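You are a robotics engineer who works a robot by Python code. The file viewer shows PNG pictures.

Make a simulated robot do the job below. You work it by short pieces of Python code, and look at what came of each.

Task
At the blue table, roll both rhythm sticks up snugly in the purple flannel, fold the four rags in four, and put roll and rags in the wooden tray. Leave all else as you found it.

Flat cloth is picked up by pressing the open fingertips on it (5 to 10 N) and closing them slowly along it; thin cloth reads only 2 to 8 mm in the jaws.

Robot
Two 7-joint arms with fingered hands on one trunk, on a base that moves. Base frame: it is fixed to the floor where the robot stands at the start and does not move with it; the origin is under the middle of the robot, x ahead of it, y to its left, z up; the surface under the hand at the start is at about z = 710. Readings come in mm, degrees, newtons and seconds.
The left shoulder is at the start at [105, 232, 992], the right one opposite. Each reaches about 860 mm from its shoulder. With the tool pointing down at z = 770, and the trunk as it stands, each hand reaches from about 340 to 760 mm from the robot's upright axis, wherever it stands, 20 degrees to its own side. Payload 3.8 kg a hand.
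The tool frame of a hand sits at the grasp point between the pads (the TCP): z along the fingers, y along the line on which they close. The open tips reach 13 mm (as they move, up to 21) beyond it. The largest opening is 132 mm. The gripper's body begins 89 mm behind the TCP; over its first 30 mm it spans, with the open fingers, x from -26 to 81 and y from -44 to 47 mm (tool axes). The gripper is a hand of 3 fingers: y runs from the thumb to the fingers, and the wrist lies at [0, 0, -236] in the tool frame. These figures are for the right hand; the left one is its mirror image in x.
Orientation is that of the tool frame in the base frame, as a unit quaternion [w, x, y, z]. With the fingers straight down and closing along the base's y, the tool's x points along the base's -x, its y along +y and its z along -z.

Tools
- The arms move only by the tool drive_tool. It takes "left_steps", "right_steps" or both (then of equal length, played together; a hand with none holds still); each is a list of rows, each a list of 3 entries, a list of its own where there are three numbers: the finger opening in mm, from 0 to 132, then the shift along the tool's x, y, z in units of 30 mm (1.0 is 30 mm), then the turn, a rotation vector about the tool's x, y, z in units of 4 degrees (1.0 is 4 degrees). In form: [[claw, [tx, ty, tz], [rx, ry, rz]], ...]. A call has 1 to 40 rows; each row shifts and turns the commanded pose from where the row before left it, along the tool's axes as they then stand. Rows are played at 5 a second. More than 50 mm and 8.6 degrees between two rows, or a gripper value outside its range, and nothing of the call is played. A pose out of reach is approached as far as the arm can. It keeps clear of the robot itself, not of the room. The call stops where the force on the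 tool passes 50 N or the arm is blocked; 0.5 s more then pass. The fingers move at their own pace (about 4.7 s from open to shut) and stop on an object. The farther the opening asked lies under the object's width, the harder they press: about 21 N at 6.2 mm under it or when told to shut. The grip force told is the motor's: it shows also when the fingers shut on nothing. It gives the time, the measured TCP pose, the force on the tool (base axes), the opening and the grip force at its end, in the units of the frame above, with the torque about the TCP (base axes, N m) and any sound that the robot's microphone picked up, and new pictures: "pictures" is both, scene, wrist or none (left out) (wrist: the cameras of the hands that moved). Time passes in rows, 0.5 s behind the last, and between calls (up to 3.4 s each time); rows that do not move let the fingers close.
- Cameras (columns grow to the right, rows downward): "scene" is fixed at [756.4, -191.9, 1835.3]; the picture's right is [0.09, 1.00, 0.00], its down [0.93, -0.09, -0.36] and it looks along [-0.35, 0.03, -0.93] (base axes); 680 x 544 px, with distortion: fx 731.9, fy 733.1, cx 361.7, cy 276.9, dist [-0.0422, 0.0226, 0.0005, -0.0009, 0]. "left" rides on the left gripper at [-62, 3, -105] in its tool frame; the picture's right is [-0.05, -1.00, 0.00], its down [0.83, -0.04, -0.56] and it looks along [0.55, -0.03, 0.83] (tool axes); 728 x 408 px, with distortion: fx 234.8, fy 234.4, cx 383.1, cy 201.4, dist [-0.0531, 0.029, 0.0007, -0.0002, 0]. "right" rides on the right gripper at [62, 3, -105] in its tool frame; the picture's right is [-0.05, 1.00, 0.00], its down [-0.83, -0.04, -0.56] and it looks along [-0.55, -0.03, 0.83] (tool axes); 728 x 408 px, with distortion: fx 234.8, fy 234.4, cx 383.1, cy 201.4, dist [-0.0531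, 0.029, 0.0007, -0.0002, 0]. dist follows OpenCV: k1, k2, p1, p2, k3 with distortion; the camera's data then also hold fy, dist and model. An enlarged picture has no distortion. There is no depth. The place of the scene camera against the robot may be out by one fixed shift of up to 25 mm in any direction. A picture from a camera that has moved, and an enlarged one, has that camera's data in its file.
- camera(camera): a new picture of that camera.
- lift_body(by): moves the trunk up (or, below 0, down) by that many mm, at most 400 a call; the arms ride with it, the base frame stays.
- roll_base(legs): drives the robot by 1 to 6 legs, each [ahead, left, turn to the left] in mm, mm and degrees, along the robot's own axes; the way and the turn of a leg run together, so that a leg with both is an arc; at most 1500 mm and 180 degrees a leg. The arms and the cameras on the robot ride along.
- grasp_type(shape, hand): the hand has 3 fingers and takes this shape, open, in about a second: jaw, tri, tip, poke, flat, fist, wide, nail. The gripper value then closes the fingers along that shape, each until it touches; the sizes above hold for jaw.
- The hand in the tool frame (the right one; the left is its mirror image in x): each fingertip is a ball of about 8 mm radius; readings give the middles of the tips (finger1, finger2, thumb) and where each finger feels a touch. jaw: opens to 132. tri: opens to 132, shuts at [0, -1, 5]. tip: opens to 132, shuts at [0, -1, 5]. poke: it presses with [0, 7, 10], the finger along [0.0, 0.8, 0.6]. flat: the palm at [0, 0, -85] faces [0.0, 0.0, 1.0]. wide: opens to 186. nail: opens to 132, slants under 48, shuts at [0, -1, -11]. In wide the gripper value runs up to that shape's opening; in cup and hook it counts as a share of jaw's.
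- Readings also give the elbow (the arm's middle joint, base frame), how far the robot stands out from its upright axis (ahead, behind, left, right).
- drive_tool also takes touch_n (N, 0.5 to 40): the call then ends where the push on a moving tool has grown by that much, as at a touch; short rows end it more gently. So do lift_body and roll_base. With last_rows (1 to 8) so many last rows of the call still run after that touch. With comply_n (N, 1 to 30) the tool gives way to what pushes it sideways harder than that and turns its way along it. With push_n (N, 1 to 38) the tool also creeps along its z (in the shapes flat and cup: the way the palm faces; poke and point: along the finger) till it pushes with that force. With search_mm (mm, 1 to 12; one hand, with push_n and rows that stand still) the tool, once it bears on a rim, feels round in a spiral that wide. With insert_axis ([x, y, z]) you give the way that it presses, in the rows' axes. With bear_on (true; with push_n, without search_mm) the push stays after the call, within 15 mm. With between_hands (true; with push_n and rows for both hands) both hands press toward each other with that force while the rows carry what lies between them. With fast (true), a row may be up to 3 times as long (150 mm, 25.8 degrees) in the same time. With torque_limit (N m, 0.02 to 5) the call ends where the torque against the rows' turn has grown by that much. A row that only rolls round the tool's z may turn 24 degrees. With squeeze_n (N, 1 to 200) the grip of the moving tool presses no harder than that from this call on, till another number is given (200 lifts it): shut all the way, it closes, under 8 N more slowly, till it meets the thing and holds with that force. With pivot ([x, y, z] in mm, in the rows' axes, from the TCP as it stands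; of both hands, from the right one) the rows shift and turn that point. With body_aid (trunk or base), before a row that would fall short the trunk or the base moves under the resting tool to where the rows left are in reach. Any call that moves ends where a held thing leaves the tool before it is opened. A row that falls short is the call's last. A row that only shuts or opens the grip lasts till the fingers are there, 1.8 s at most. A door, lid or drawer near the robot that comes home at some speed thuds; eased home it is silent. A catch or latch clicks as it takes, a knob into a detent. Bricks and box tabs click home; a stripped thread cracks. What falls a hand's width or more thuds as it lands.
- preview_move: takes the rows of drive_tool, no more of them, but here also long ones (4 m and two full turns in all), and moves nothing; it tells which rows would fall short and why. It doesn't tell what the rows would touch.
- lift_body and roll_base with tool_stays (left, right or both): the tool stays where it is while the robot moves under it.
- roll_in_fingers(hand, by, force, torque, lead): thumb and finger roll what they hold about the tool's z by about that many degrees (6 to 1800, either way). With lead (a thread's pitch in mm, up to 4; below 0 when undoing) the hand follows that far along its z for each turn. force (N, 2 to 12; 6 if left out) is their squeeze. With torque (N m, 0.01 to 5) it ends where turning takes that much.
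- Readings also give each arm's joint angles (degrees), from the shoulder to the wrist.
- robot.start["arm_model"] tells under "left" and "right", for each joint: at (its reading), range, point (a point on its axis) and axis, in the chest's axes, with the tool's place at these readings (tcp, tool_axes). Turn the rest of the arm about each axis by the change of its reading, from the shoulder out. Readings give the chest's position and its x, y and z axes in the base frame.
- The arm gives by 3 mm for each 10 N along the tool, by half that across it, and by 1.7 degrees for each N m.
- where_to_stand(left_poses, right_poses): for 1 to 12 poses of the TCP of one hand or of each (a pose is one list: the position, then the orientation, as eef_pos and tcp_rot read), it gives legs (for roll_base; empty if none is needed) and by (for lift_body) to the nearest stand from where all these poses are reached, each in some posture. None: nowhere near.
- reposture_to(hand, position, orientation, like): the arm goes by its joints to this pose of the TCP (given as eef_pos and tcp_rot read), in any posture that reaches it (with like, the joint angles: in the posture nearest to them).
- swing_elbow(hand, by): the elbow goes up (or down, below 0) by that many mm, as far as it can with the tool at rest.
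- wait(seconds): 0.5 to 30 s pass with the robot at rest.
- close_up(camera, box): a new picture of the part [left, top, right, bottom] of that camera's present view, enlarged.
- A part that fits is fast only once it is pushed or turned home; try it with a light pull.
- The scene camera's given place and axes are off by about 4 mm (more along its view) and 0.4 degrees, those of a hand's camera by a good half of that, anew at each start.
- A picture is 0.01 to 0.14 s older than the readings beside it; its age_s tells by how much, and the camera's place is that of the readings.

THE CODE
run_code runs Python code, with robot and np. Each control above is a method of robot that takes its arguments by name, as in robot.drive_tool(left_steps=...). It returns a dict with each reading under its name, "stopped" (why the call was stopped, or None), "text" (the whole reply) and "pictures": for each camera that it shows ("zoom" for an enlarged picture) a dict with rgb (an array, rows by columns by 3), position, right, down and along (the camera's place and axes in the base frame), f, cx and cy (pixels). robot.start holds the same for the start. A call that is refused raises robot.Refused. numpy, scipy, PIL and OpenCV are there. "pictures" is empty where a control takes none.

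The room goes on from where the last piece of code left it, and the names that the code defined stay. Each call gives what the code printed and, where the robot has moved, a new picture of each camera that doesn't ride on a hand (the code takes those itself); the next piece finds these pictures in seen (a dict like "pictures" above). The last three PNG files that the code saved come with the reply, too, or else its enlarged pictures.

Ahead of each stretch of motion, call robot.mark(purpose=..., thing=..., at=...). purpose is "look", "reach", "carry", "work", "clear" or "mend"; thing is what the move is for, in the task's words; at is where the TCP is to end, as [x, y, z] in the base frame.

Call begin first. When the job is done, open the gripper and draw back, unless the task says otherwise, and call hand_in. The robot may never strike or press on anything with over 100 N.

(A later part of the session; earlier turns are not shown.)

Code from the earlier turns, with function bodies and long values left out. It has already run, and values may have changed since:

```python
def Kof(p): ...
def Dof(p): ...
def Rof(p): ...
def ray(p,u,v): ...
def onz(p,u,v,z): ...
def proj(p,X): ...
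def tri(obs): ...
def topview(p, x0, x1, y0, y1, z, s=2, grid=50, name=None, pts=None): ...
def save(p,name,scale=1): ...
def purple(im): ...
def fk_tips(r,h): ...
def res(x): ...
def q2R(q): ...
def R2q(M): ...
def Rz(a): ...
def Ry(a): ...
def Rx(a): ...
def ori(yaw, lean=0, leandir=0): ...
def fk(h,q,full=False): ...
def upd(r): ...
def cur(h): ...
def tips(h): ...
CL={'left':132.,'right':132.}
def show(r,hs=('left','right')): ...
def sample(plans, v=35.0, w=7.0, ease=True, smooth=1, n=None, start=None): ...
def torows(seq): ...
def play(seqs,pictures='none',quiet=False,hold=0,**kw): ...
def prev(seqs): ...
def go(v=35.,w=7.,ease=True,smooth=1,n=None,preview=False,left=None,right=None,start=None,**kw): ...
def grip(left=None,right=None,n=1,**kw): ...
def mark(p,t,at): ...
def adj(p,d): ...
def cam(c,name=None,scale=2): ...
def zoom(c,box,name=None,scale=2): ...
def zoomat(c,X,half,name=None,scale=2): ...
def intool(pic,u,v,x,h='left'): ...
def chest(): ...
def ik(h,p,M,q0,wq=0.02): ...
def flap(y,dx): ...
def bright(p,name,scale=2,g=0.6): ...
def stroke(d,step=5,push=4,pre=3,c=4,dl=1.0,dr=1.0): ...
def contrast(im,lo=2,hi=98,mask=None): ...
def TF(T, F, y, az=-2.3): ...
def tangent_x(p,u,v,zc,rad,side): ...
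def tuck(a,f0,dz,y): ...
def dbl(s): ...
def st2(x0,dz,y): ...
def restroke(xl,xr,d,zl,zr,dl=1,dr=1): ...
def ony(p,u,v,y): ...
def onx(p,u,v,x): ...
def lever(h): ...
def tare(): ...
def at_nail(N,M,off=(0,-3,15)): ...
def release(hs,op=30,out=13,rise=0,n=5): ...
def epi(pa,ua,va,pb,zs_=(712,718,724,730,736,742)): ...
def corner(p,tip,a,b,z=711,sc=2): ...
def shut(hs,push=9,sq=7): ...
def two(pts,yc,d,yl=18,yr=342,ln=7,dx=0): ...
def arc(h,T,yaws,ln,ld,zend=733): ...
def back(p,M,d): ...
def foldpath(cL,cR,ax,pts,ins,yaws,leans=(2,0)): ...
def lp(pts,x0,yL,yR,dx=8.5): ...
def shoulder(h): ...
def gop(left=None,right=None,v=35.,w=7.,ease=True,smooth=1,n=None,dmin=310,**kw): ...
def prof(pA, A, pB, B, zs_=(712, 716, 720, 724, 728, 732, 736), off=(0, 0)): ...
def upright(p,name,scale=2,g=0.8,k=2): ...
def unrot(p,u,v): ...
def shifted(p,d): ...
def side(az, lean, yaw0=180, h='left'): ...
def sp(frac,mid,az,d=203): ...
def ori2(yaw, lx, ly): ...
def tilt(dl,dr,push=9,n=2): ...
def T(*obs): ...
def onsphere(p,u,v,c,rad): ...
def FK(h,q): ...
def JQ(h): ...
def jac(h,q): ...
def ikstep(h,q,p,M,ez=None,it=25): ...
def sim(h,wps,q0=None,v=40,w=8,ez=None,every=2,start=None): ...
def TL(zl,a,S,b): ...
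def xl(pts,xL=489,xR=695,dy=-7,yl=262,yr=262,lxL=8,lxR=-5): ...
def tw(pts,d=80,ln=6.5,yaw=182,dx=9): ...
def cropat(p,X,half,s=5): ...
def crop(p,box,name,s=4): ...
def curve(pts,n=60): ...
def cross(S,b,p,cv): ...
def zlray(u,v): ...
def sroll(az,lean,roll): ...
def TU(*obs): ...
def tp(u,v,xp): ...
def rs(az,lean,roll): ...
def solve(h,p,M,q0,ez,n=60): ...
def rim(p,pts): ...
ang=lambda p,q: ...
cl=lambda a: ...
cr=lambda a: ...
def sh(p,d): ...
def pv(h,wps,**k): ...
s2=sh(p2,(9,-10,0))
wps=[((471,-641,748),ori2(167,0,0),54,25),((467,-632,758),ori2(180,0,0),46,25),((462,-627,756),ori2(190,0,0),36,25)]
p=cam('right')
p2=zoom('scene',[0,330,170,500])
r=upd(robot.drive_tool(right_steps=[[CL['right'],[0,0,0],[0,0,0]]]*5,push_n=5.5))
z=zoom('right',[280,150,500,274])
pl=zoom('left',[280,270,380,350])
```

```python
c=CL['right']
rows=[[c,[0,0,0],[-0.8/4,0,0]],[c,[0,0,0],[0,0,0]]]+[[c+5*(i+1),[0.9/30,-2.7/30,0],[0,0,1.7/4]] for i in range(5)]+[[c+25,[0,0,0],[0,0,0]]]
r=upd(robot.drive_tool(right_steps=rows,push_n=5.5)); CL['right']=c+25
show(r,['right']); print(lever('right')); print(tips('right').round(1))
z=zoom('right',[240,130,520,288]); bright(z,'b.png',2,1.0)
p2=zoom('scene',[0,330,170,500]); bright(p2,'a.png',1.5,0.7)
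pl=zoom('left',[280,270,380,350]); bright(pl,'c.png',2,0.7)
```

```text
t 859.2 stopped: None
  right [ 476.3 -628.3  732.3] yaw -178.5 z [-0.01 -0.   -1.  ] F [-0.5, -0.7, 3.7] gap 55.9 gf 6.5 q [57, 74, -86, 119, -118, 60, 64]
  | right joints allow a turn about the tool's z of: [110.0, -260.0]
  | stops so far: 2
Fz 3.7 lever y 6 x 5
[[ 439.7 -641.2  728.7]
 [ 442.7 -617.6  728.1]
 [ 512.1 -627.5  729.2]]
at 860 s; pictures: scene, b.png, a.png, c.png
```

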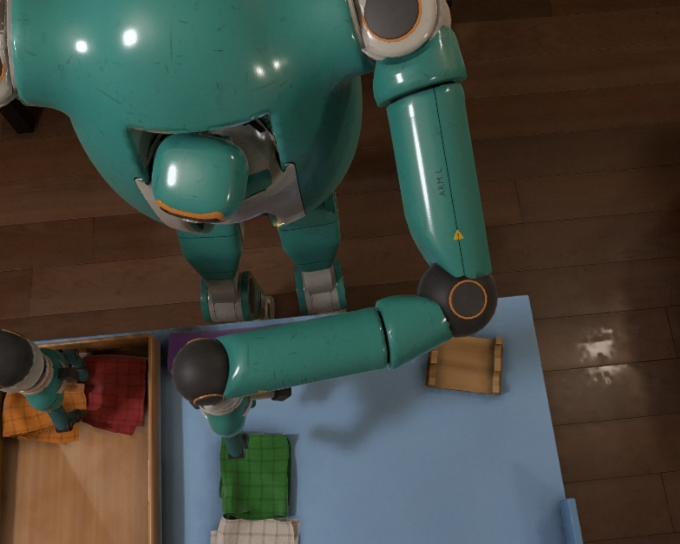

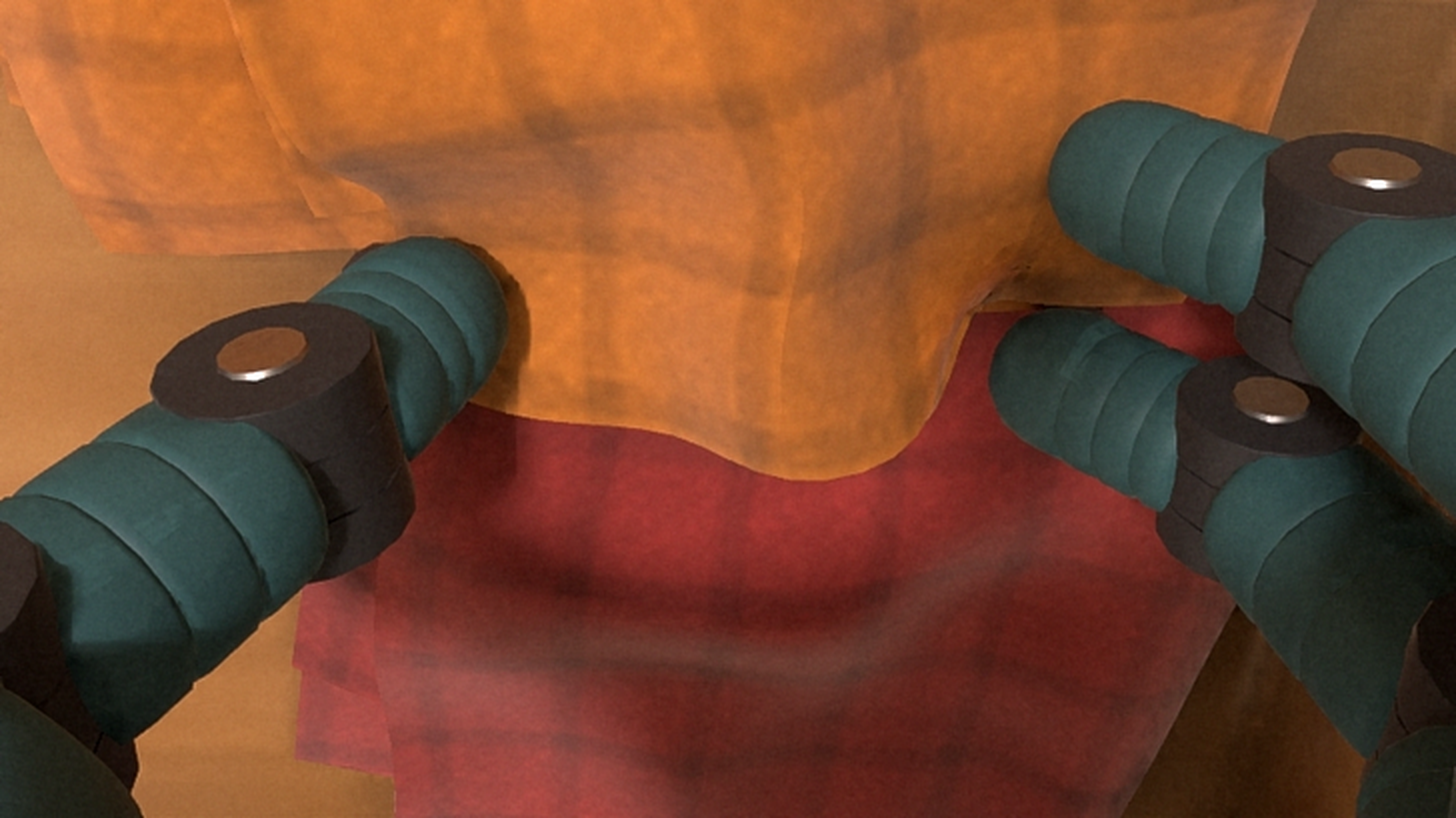

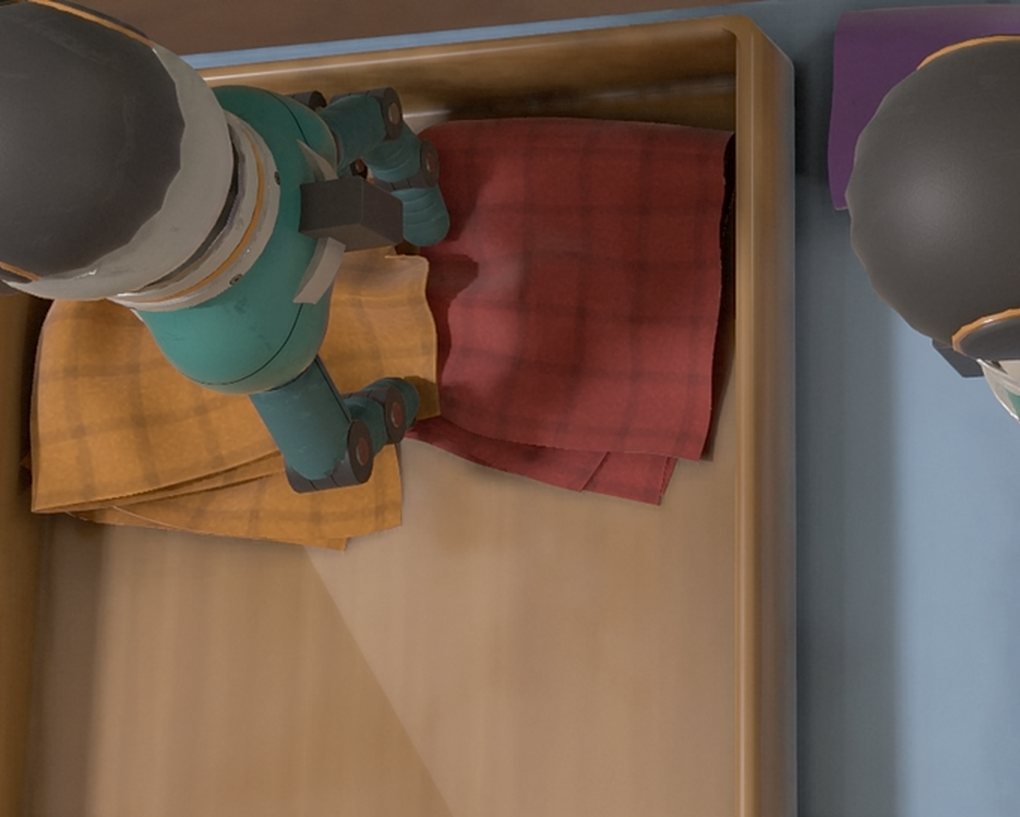

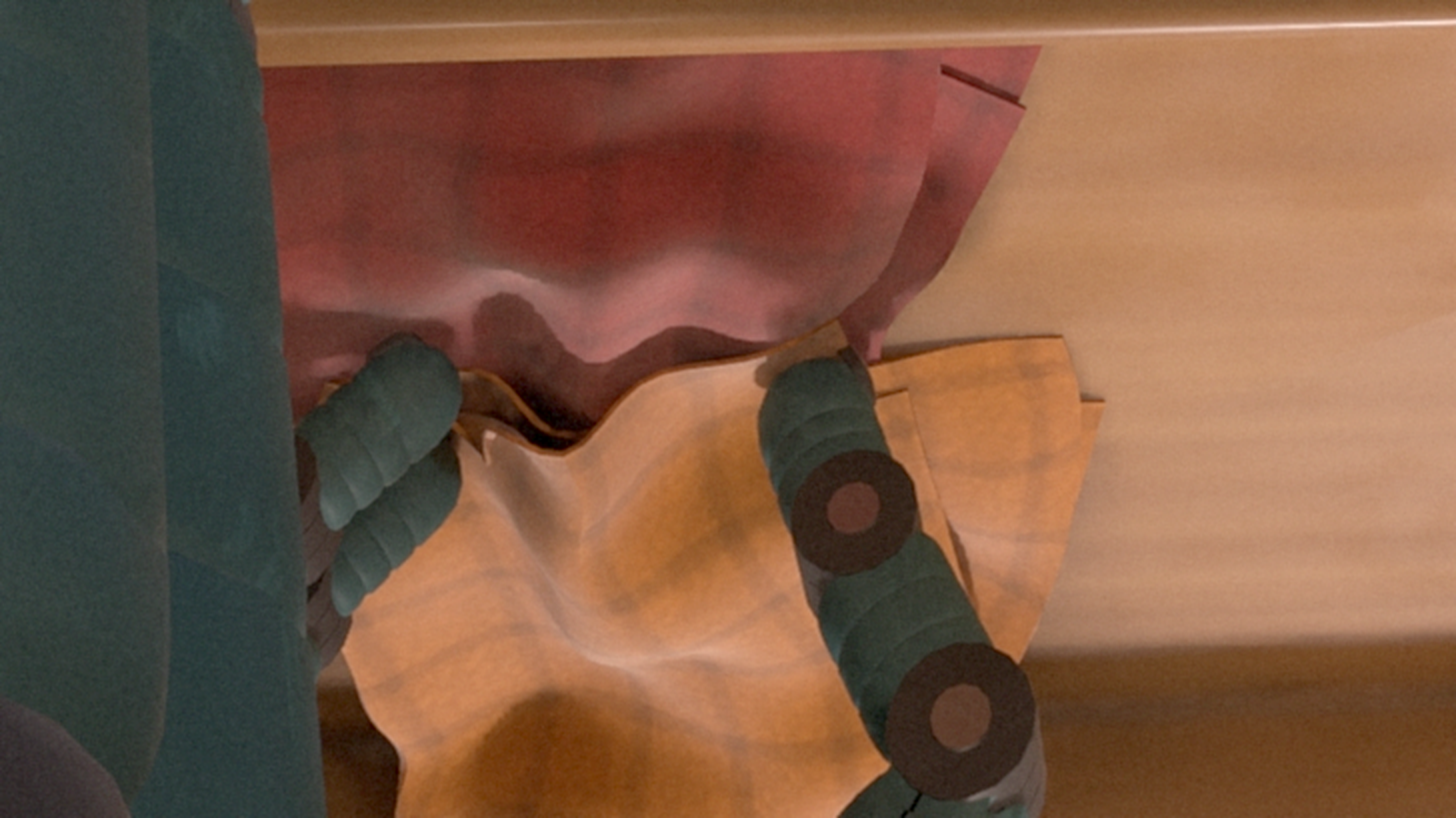

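```python
mark('clear','orange rag',[480,-625,800])
r=gop(right=[((478,-628,760),ori2(181,0,0),CL['right'],25),((480,-622,800),ori2(180,0,0),CL['right'],35)])
p=cam('right'); bright(p,'b.png',2,1.0)
p2=zoom('scene',[0,330,170,500]); bright(p2,'a.png',1.5,0.7)
pl=zoom('left',[270,260,390,356]); bright(pl,'c.png',2,0.7)
```

```text
t 860.6 stopped: stopped in row 3 (right hand): the held thing left the tool; the commanded pose is now the measured one
  right [ 479.  -625.1  778.5] yaw -179.6 z [ 0. -0. -1.] F [-0.2, -0.4, 0.5] gap 59.8 gf 0.0 q [60, 78, -83, 125, -114, 64, 66]
  | right joints allow a turn about the tool's z of: [110.0, -260.0]
  | stops so far: 2
  | stopped in row 3 (right hand): the held thing left the tool; the commanded pose is now the measured one
  err right [ -1.   -3.1 -21.5] 0.5
at 861 s; pictures: scene, b.png, a.png, c.png
```

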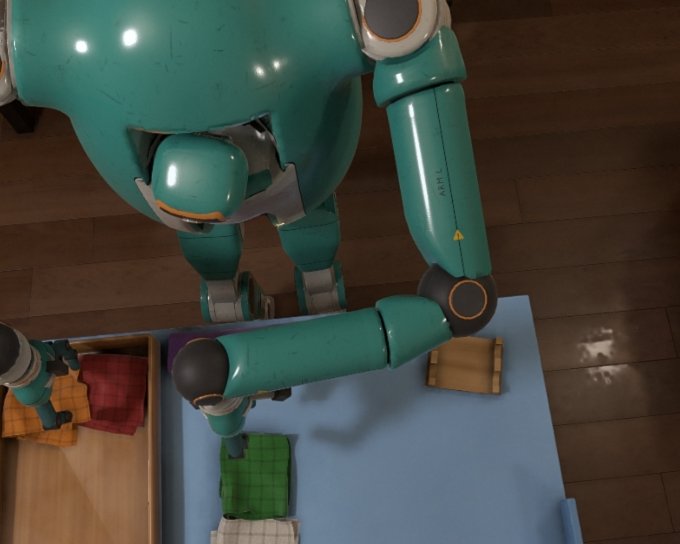

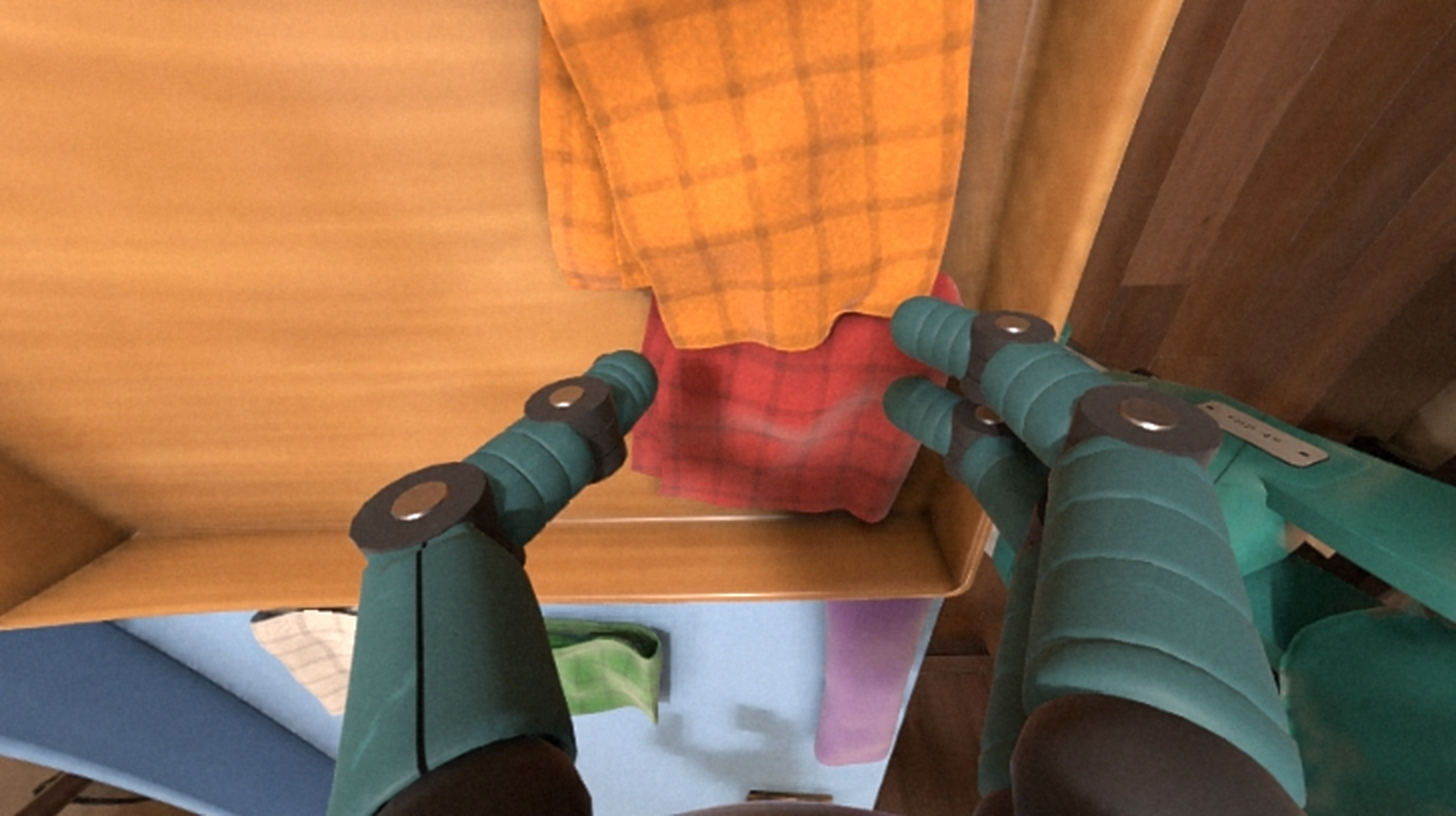

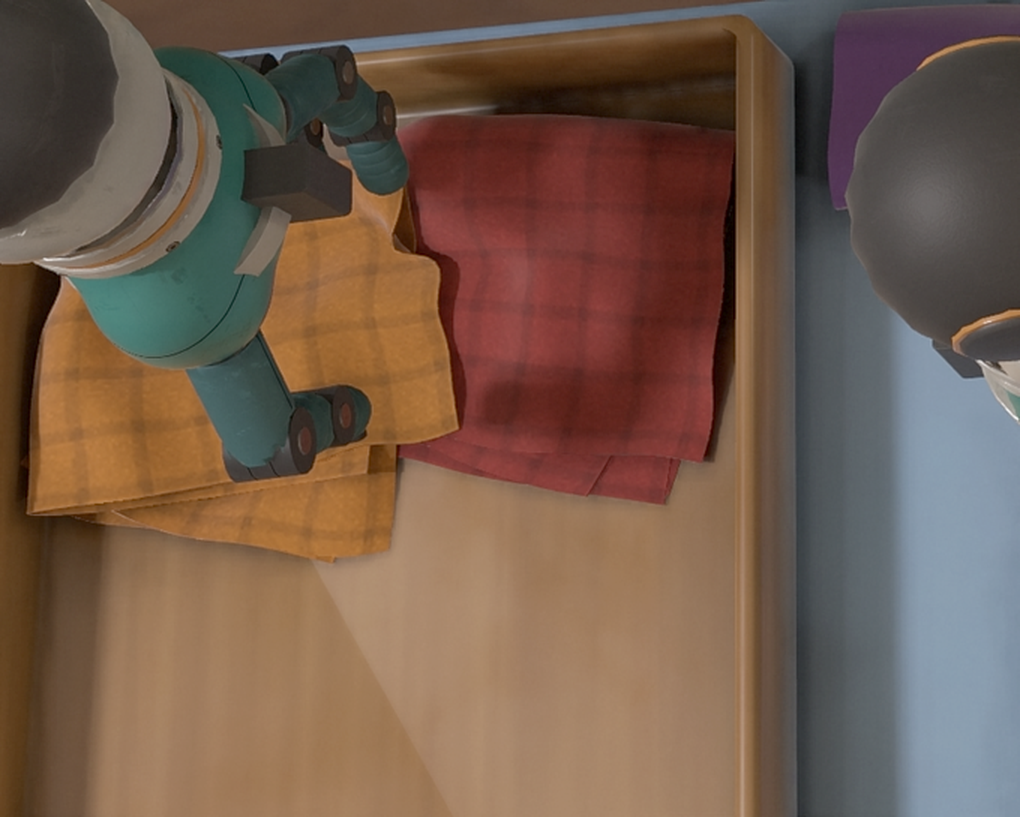

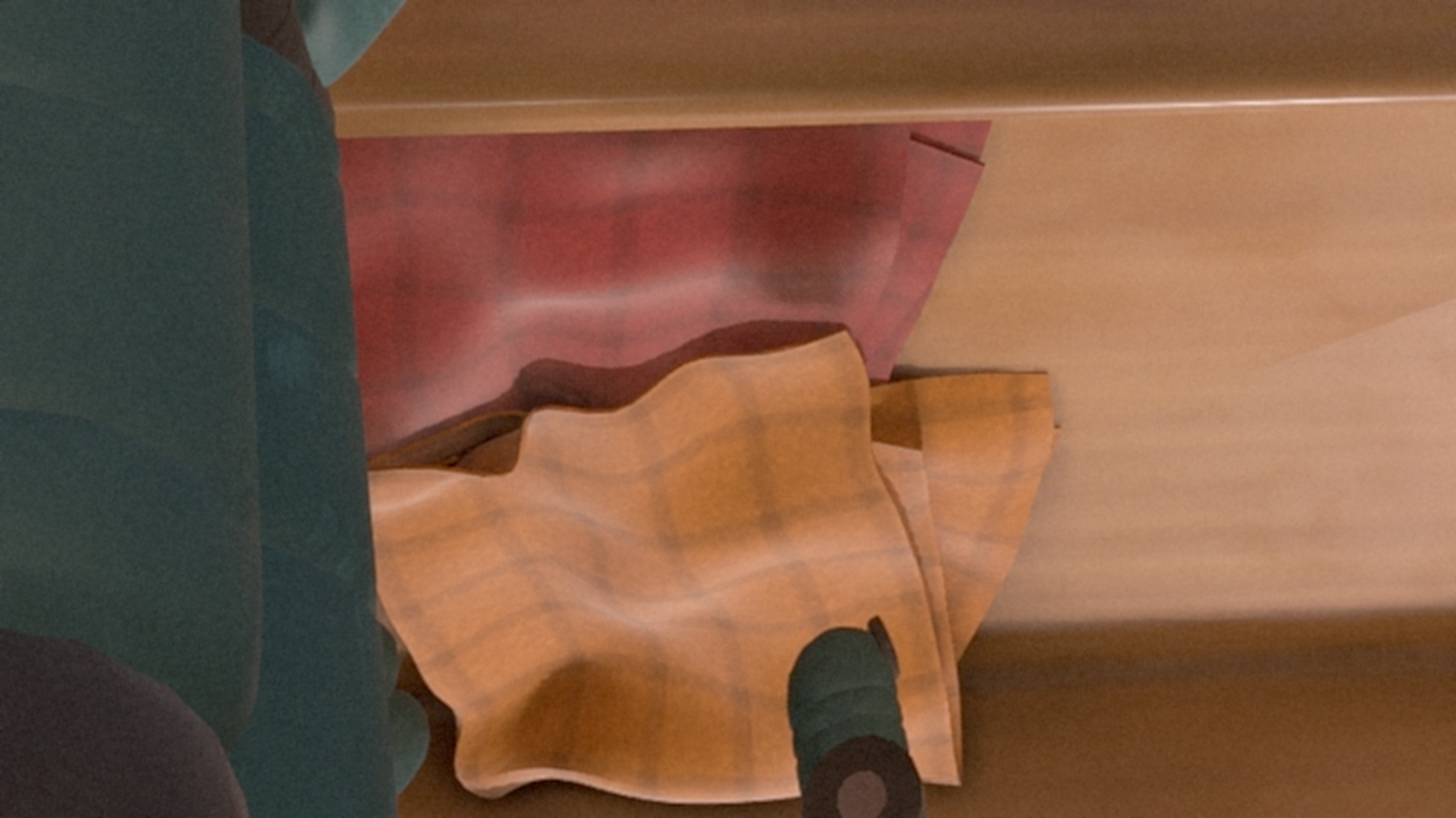

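```python
CL['right']=61.
wr=[((472,-595,815),ori2(180,0,0),65,35),((440,-460,825),ori2(180,0,0),80,45),((426,-345,800),ori2(180,0,0),90,35)]
wl=[((620,-290,850),ori2(178,0,0),34,20)]
sim('right',wr,every=3); sim('left',wl,every=3)
```

```text
0 [  60   78  -83  125 -114   64   66] elbow [ 348. -853. 1157.] margin 18 j 4
3 [  65   70  -80  134 -113   74   81] elbow [ 391. -824. 1146.] margin 10 j 4
6 [  70   46  -81  131 -115   85  100] elbow [ 462. -724. 1093.] margin 13 j 4
9 [  71   29  -83  121 -117   88  106] elbow [ 483. -637. 1061.] margin 23 j 4
0 [ 70  23 -66  98  62 -95 -99] elbow [ 483.  -58. 1051.] margin 20 j 6
3 [  71   27  -64   94   66  -94 -106] elbow [ 486.  -37. 1063.] margin 20 j 6
6 [  72   30  -62   90   69  -94 -113] elbow [ 488.  -22. 1076.] margin 21 j 6
at 861 s; pictures: none, as the robot has not moved
```

```python
mark('reach','roll',[426,-345,800])
r=gop(left=wl,right=wr)
p=cam('right'); bright(p,'b.png',2,1.0)
p2=zoom('scene',[0,330,170,500]); bright(p2,'a.png',1.5,0.7)
pl=cam('left'); bright(pl,'c.png',2,0.7)
```

```text
t 862.3 stopped: None
  left [ 619.7 -290.2  849.6] yaw 178.1 z [-0. -0. -1.] F [0.2, -0.2, 0.0] gap 33.4 gf 0.0 q [72, 30, -62, 90, 69, -94, -113]
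  right [ 472.6 -595.4  815.2] yaw 179.8 z [ 0. -0. -1.] F [0.0, -0.3, 0.6] gap 63.6 gf 0.0 q [63, 77, -80, 131, -111, 70, 72]
  | left joints allow a turn about the tool's z of: [60.0, -300.0]
  | right joints allow a turn about the tool's z of: [100.0, -250.0]
  | stops so far: 2
at 862 s; pictures: scene, b.png, a.png, c.png
```

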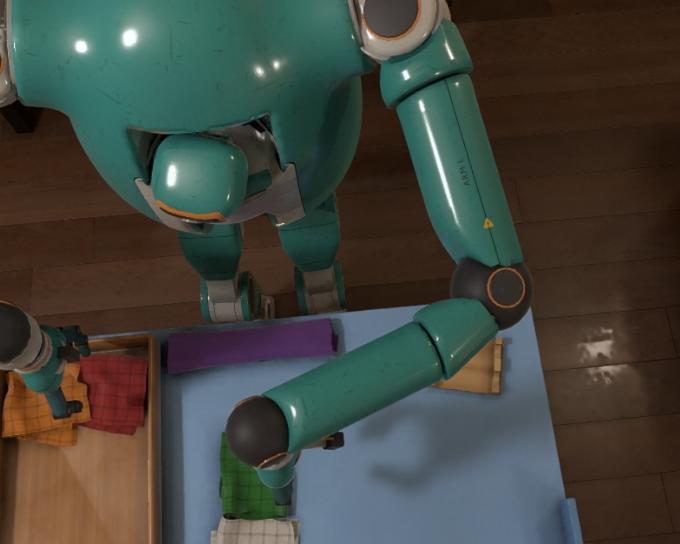

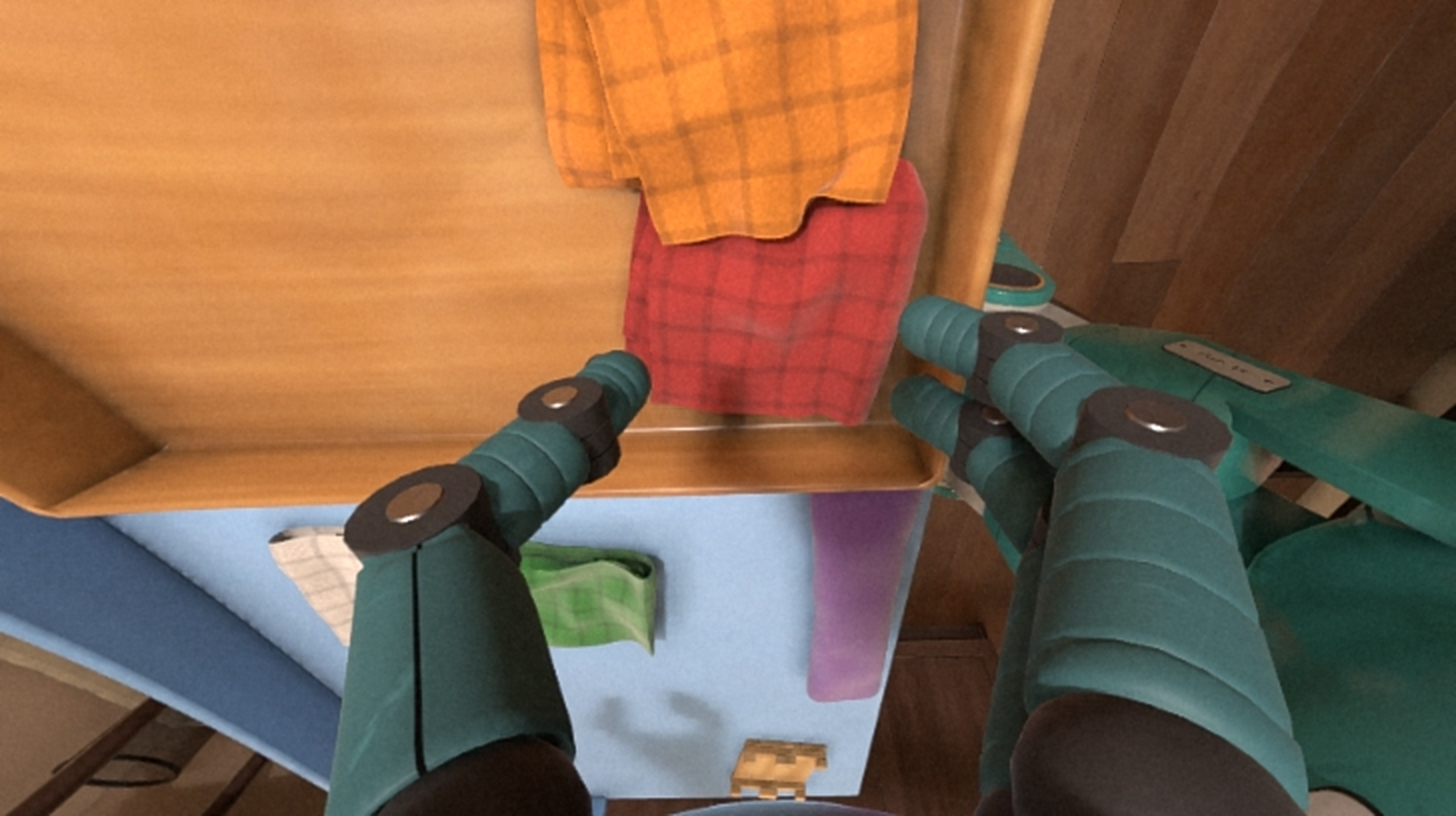

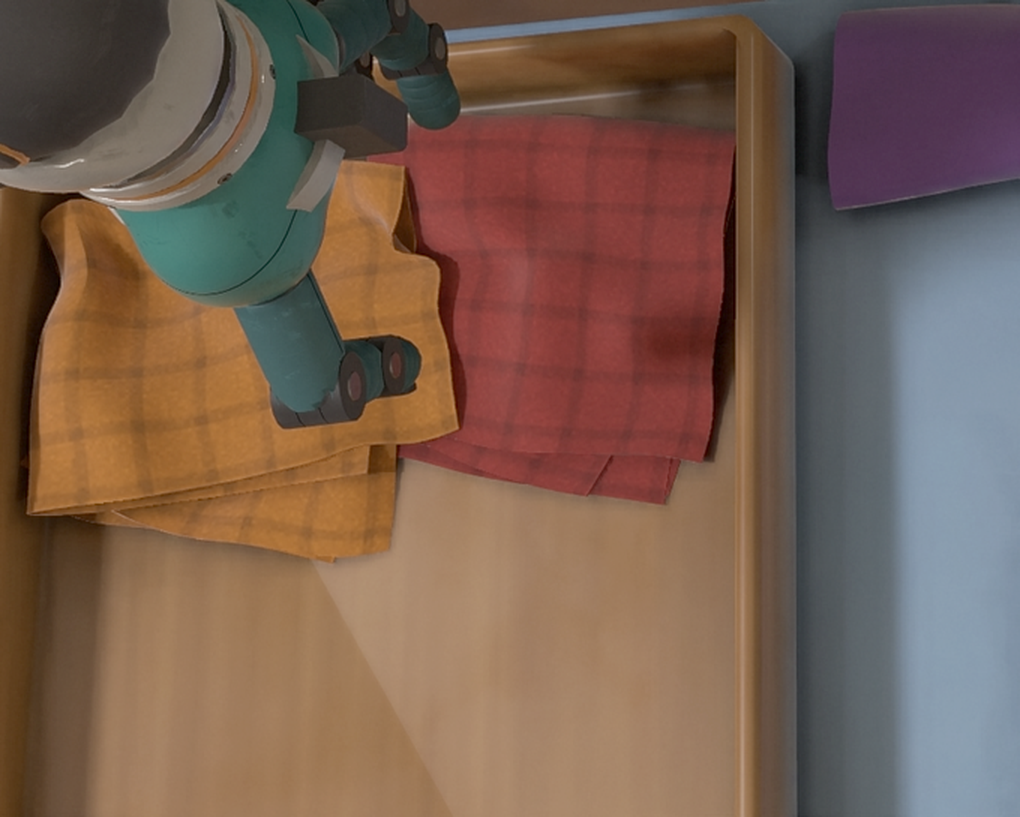

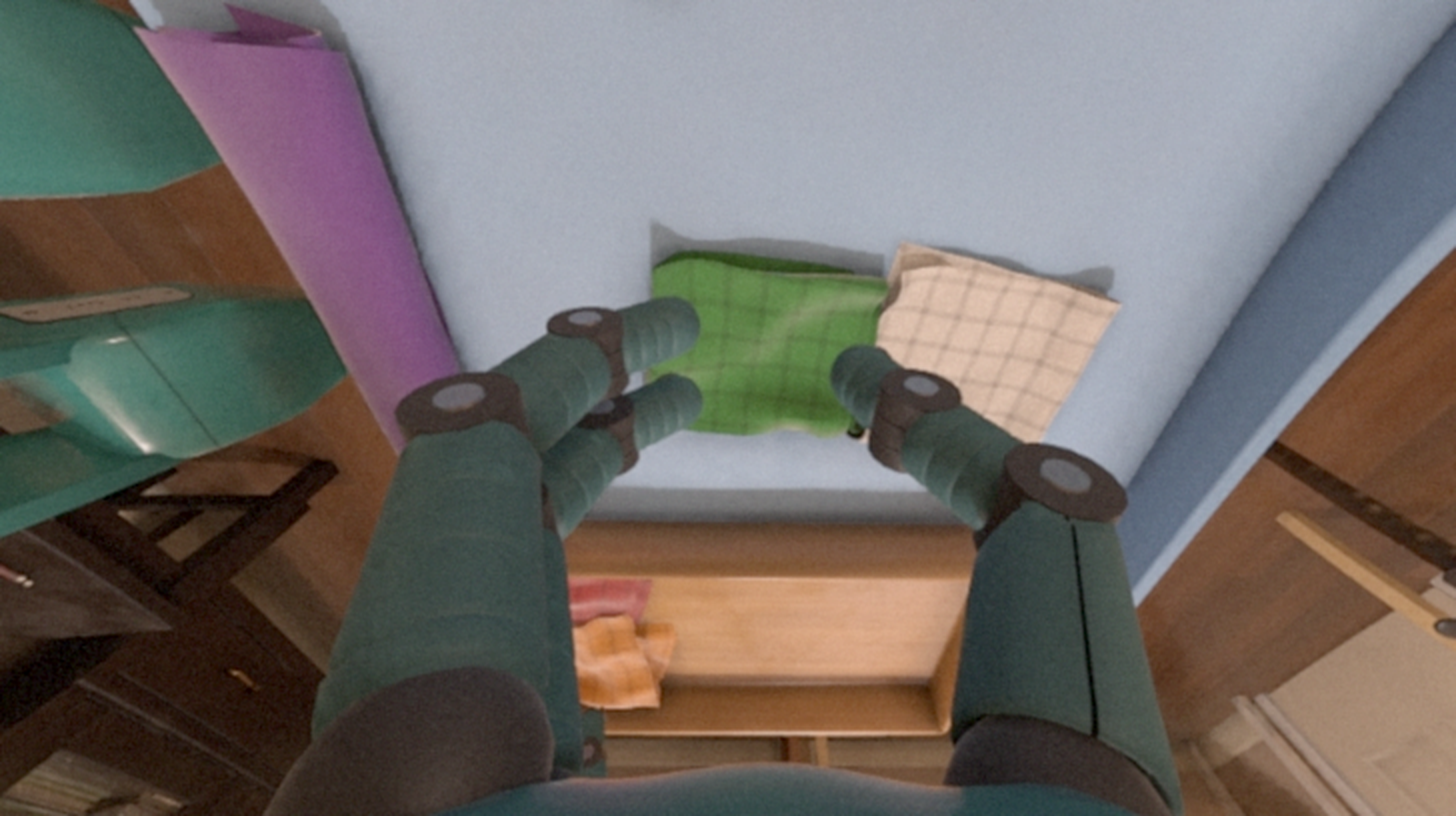

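```python
p2=zoom('scene',[155,270,355,430]); bright(p2,'a.png',2,0.6)
pl=zoom('left',[50,0,250,240]); bright(pl,'c.png',2,0.7)
topview(p2,360,500,-500,-170,728,4,20,'b.png')
```

```text
at 862 s; pictures: a.png, c.png, b.png
```

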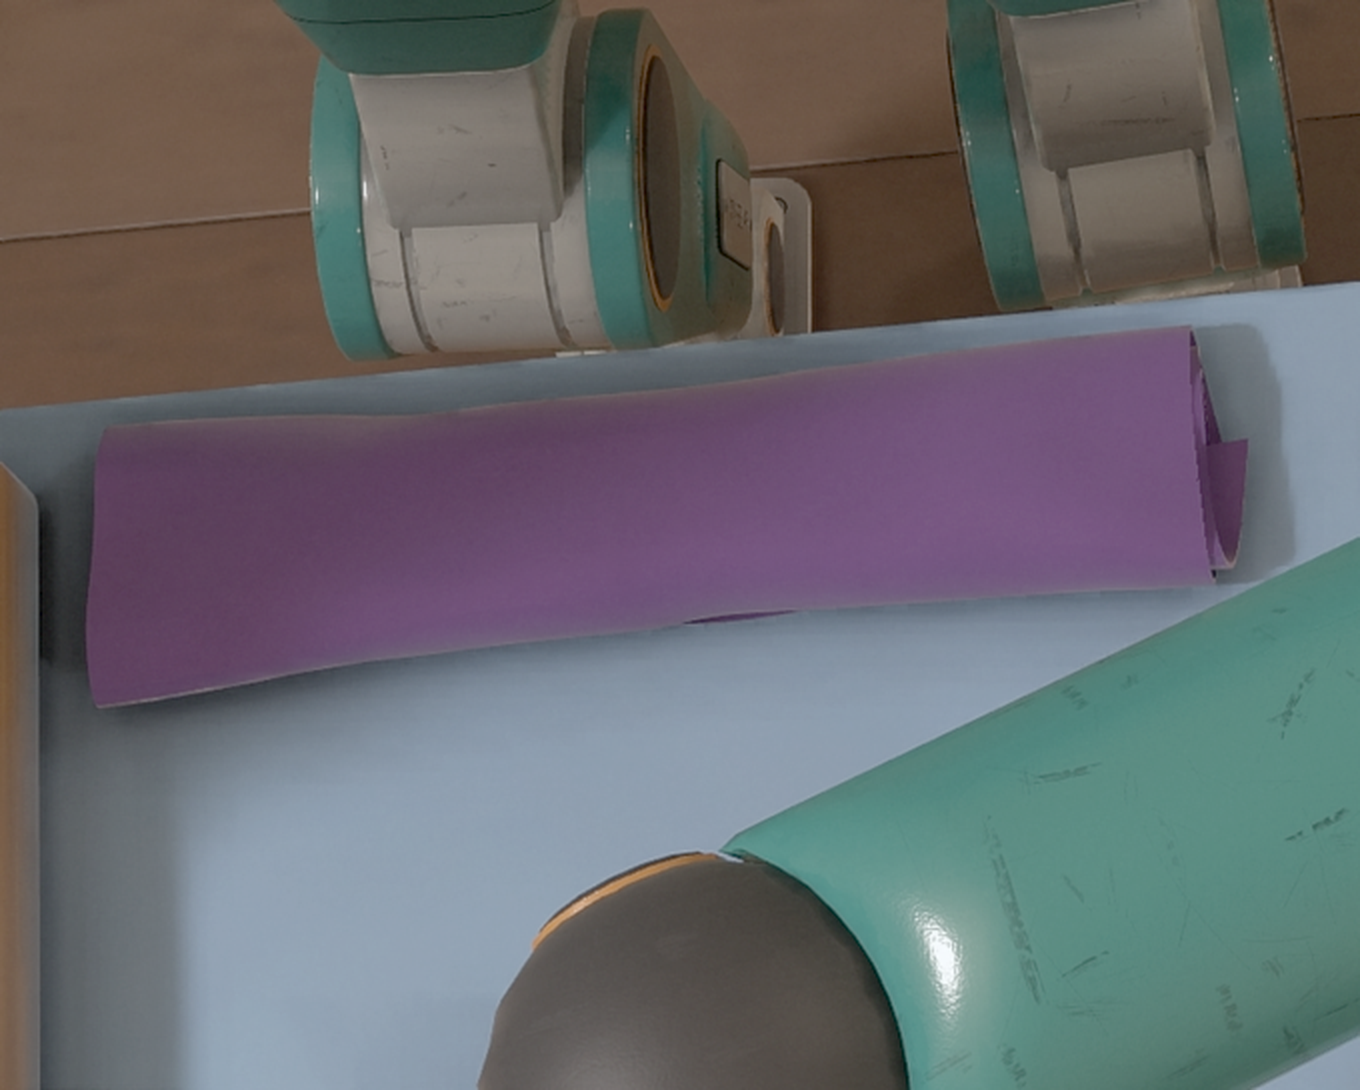

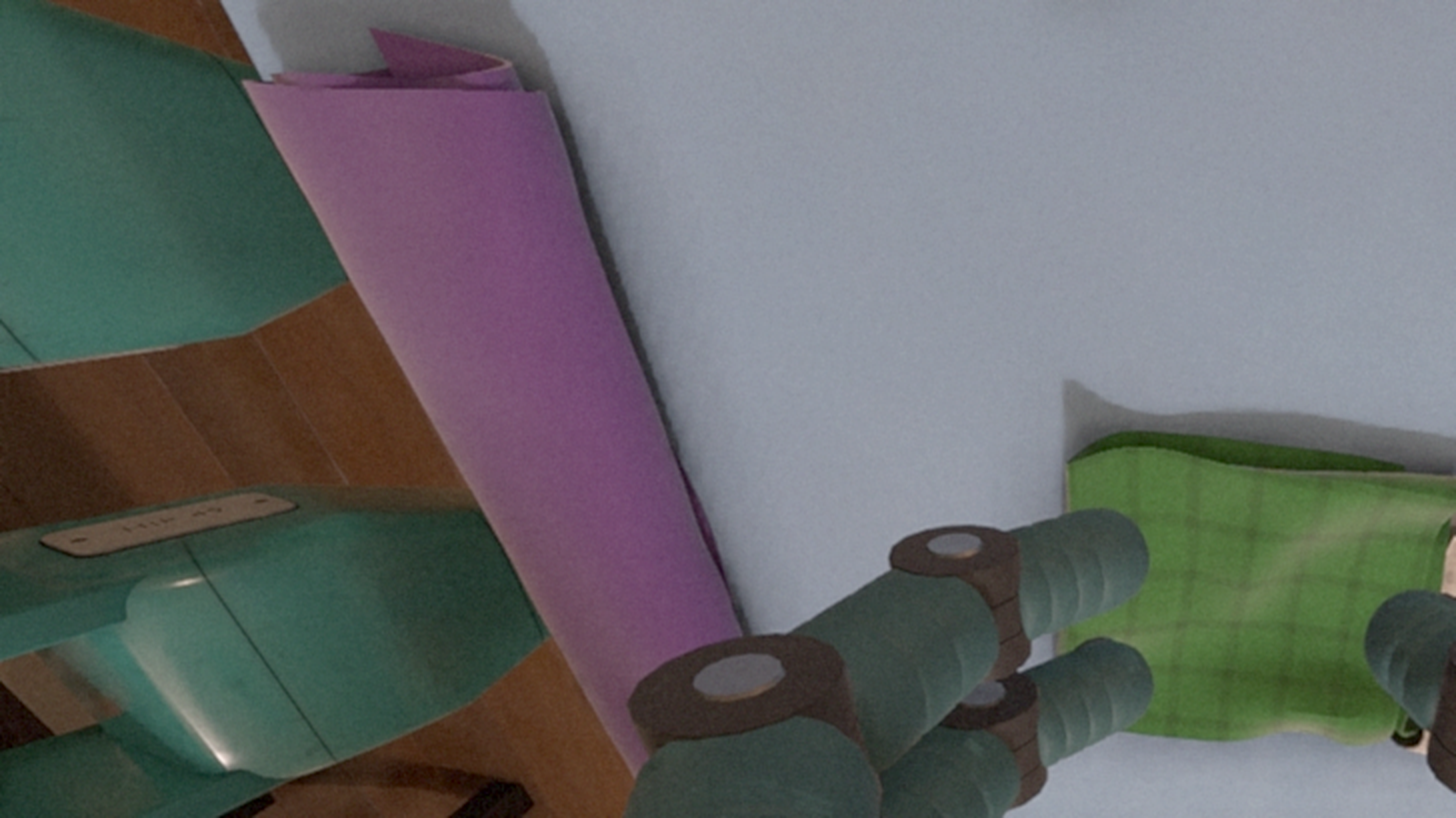

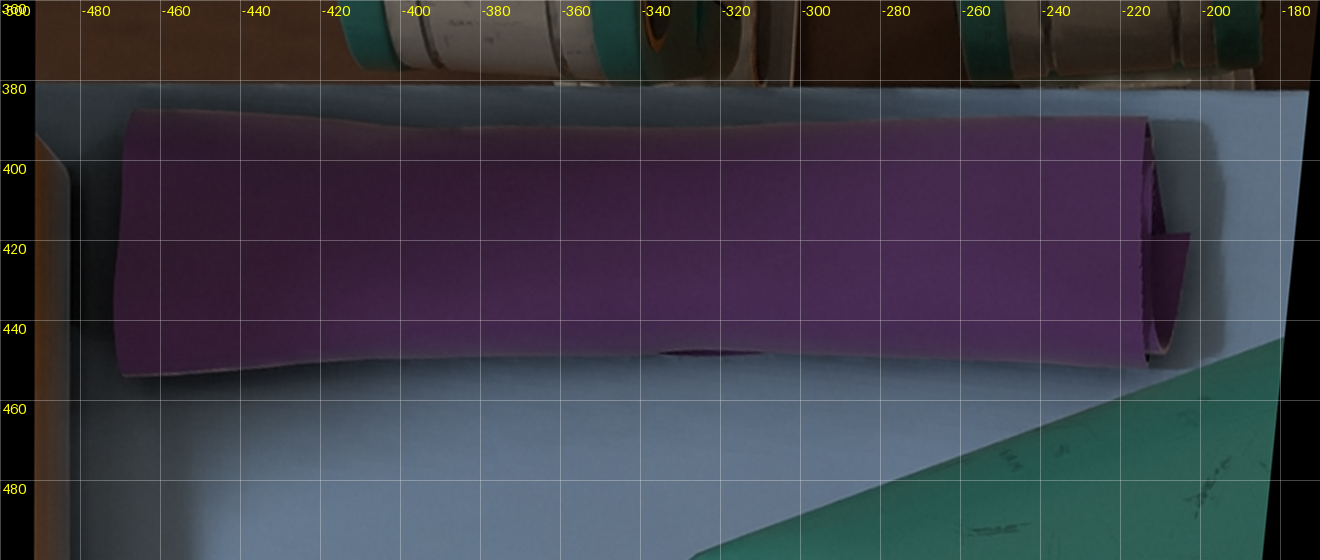

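```python
wr=[((440,-460,820),ori2(180,0,0),78,45),((426,-360,800),ori2(180,0,0),84,40),((424.5,-339,765),ori2(180,0,0),84,25)]
mark('reach','roll',[424.5,-339,765])
r=gop(right=wr)
p=cam('right'); bright(p,'b.png',2,1.0)
topview(p,360,500,-440,-170,725,4,20,'a.png')
print(tips('right').round())
```

```text
t 864.6 stopped: None
  right [ 423.3 -339.2  765.3] yaw -179.8 z [ 0. -0. -1.] F [0.1, -0.4, 0.2] gap 83.9 gf 0.0 q [68, 27, -85, 117, -121, 85, 105]
  | right joints allow a turn about the tool's z of: [90.0, -360.0]
  | stops so far: 2
[[ 373. -351.  761.]
 [ 373. -328.  760.]
 [ 475. -339.  761.]]
at 865 s; pictures: scene, b.png, a.png
```

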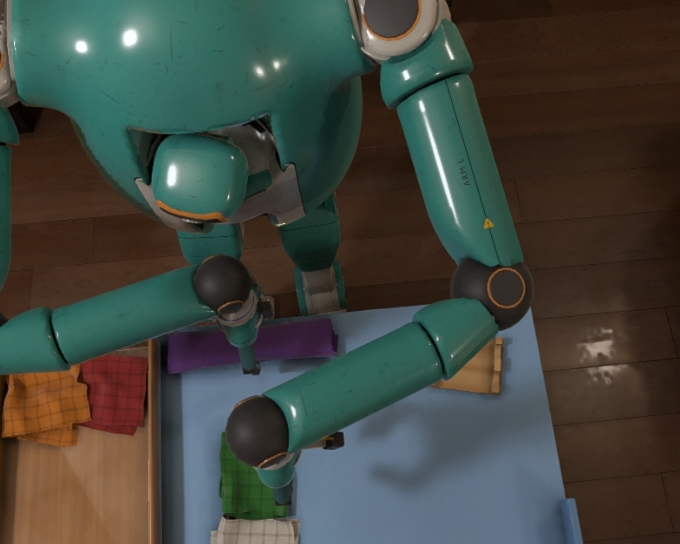

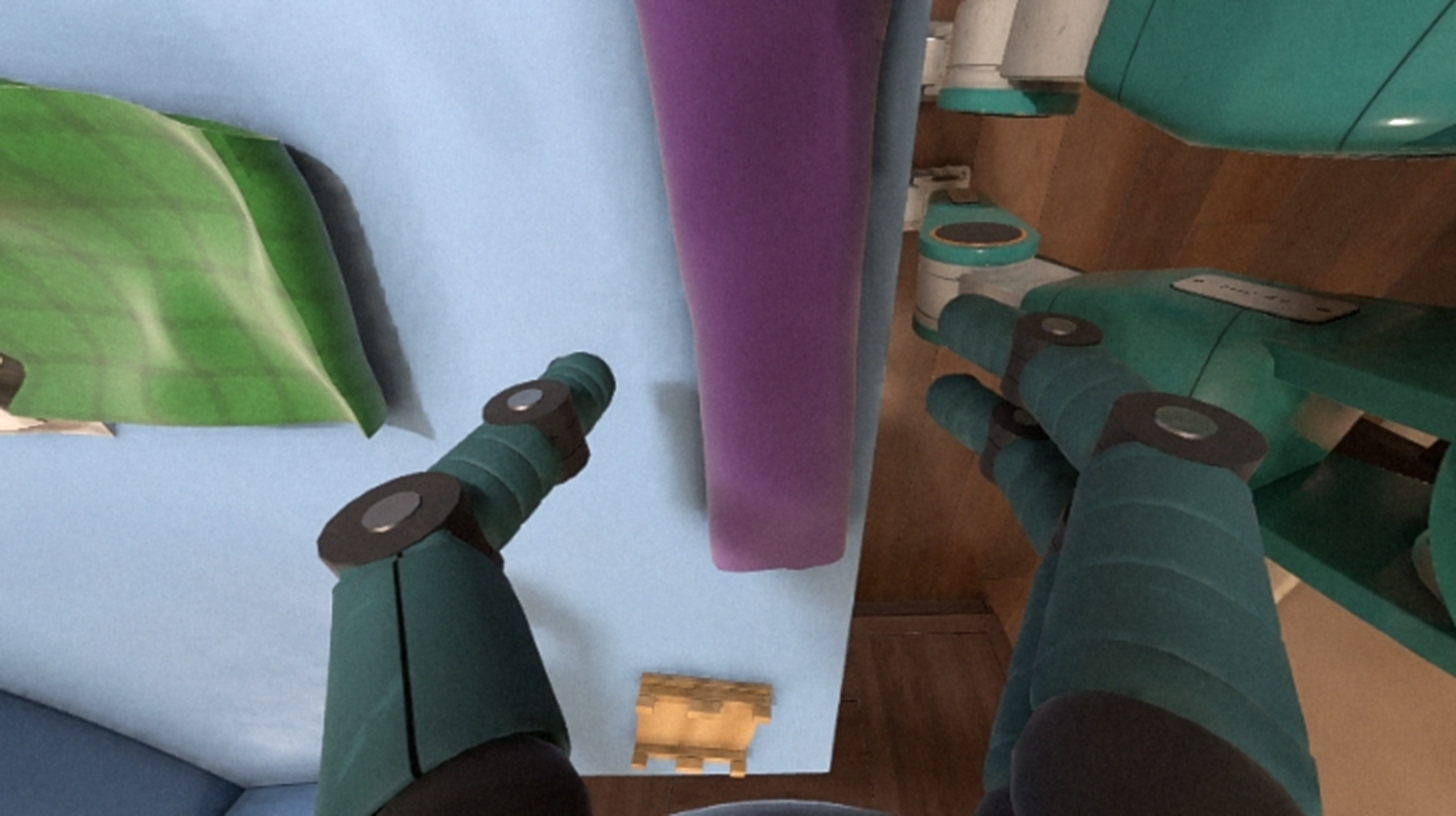

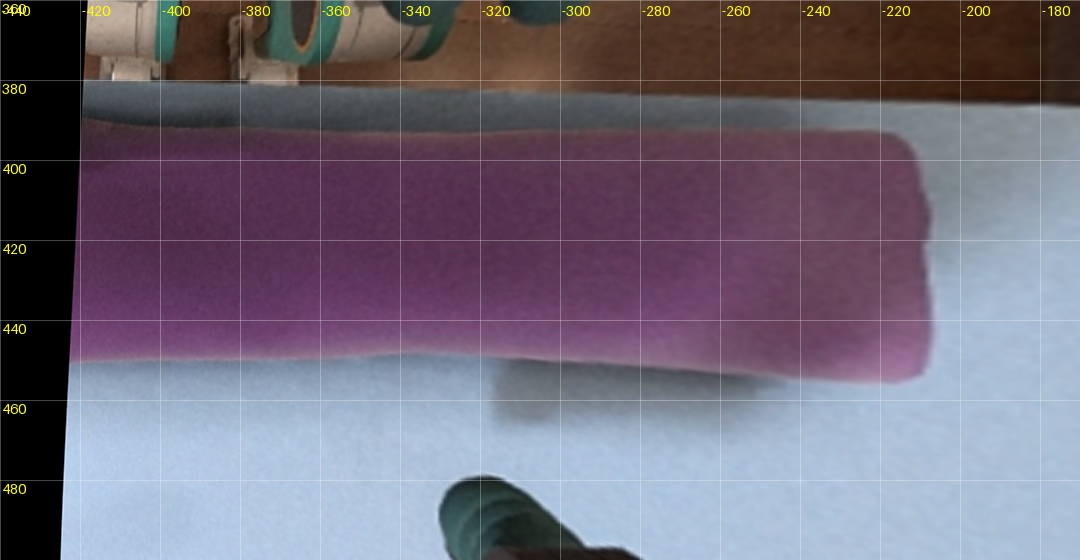

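```python
mark('reach','roll',[422,-339,725.5])
r=gop(right=[((422.5,-339,740),ori2(180,0,0),76,25),((422.5,-339,725.5),ori2(180,0,0),72,15)])
rows=[[o,[0,0,0],[0,0,0]] for o in (64,56,48,40,30)]+[[20,[0,0,0],[0,0,0]]]*2
r=upd(robot.drive_tool(right_steps=rows,squeeze_n=7)); CL['right']=20.
show(r,['right']); print(tips('right').round(1))
p=cam('right'); bright(p,'b.png',2,1.0)
p2=zoom('scene',[155,270,355,430]); bright(p2,'a.png',1.5,0.6)
```

```text
t 865.7 stopped: None
  right [ 422.6 -338.6  725.6] yaw -179.8 z [ 0. -0. -1.] F [-0.1, -0.4, 0.6] gap 71.9 gf 0.1 q [65, 26, -88, 112, -126, 82, 103]
  | right joints allow a turn about the tool's z of: [110.0, -360.0]
  | stops so far: 2
t 868.2 stopped: None
  right [ 422.6 -338.6  726.3] yaw -179.8 z [ 0. -0. -1.] F [0.8, 0.0, 2.4] gap 42.1 gf 7.0 q [65, 26, -88, 112, -125, 82, 103]
  | left_mean force: [0.19, -0.29, 0.03]
  | right_mean force: [0.2, -0.16, 1.03]
  | right joints allow a turn about the tool's z of: [110.0, -360.0]
  | stops so far: 2
[[ 394.1 -350.9  721.6]
 [ 393.7 -326.6  721.4]
 [ 451.4 -338.5  722.7]]
at 868 s; pictures: scene, b.png, a.png
```

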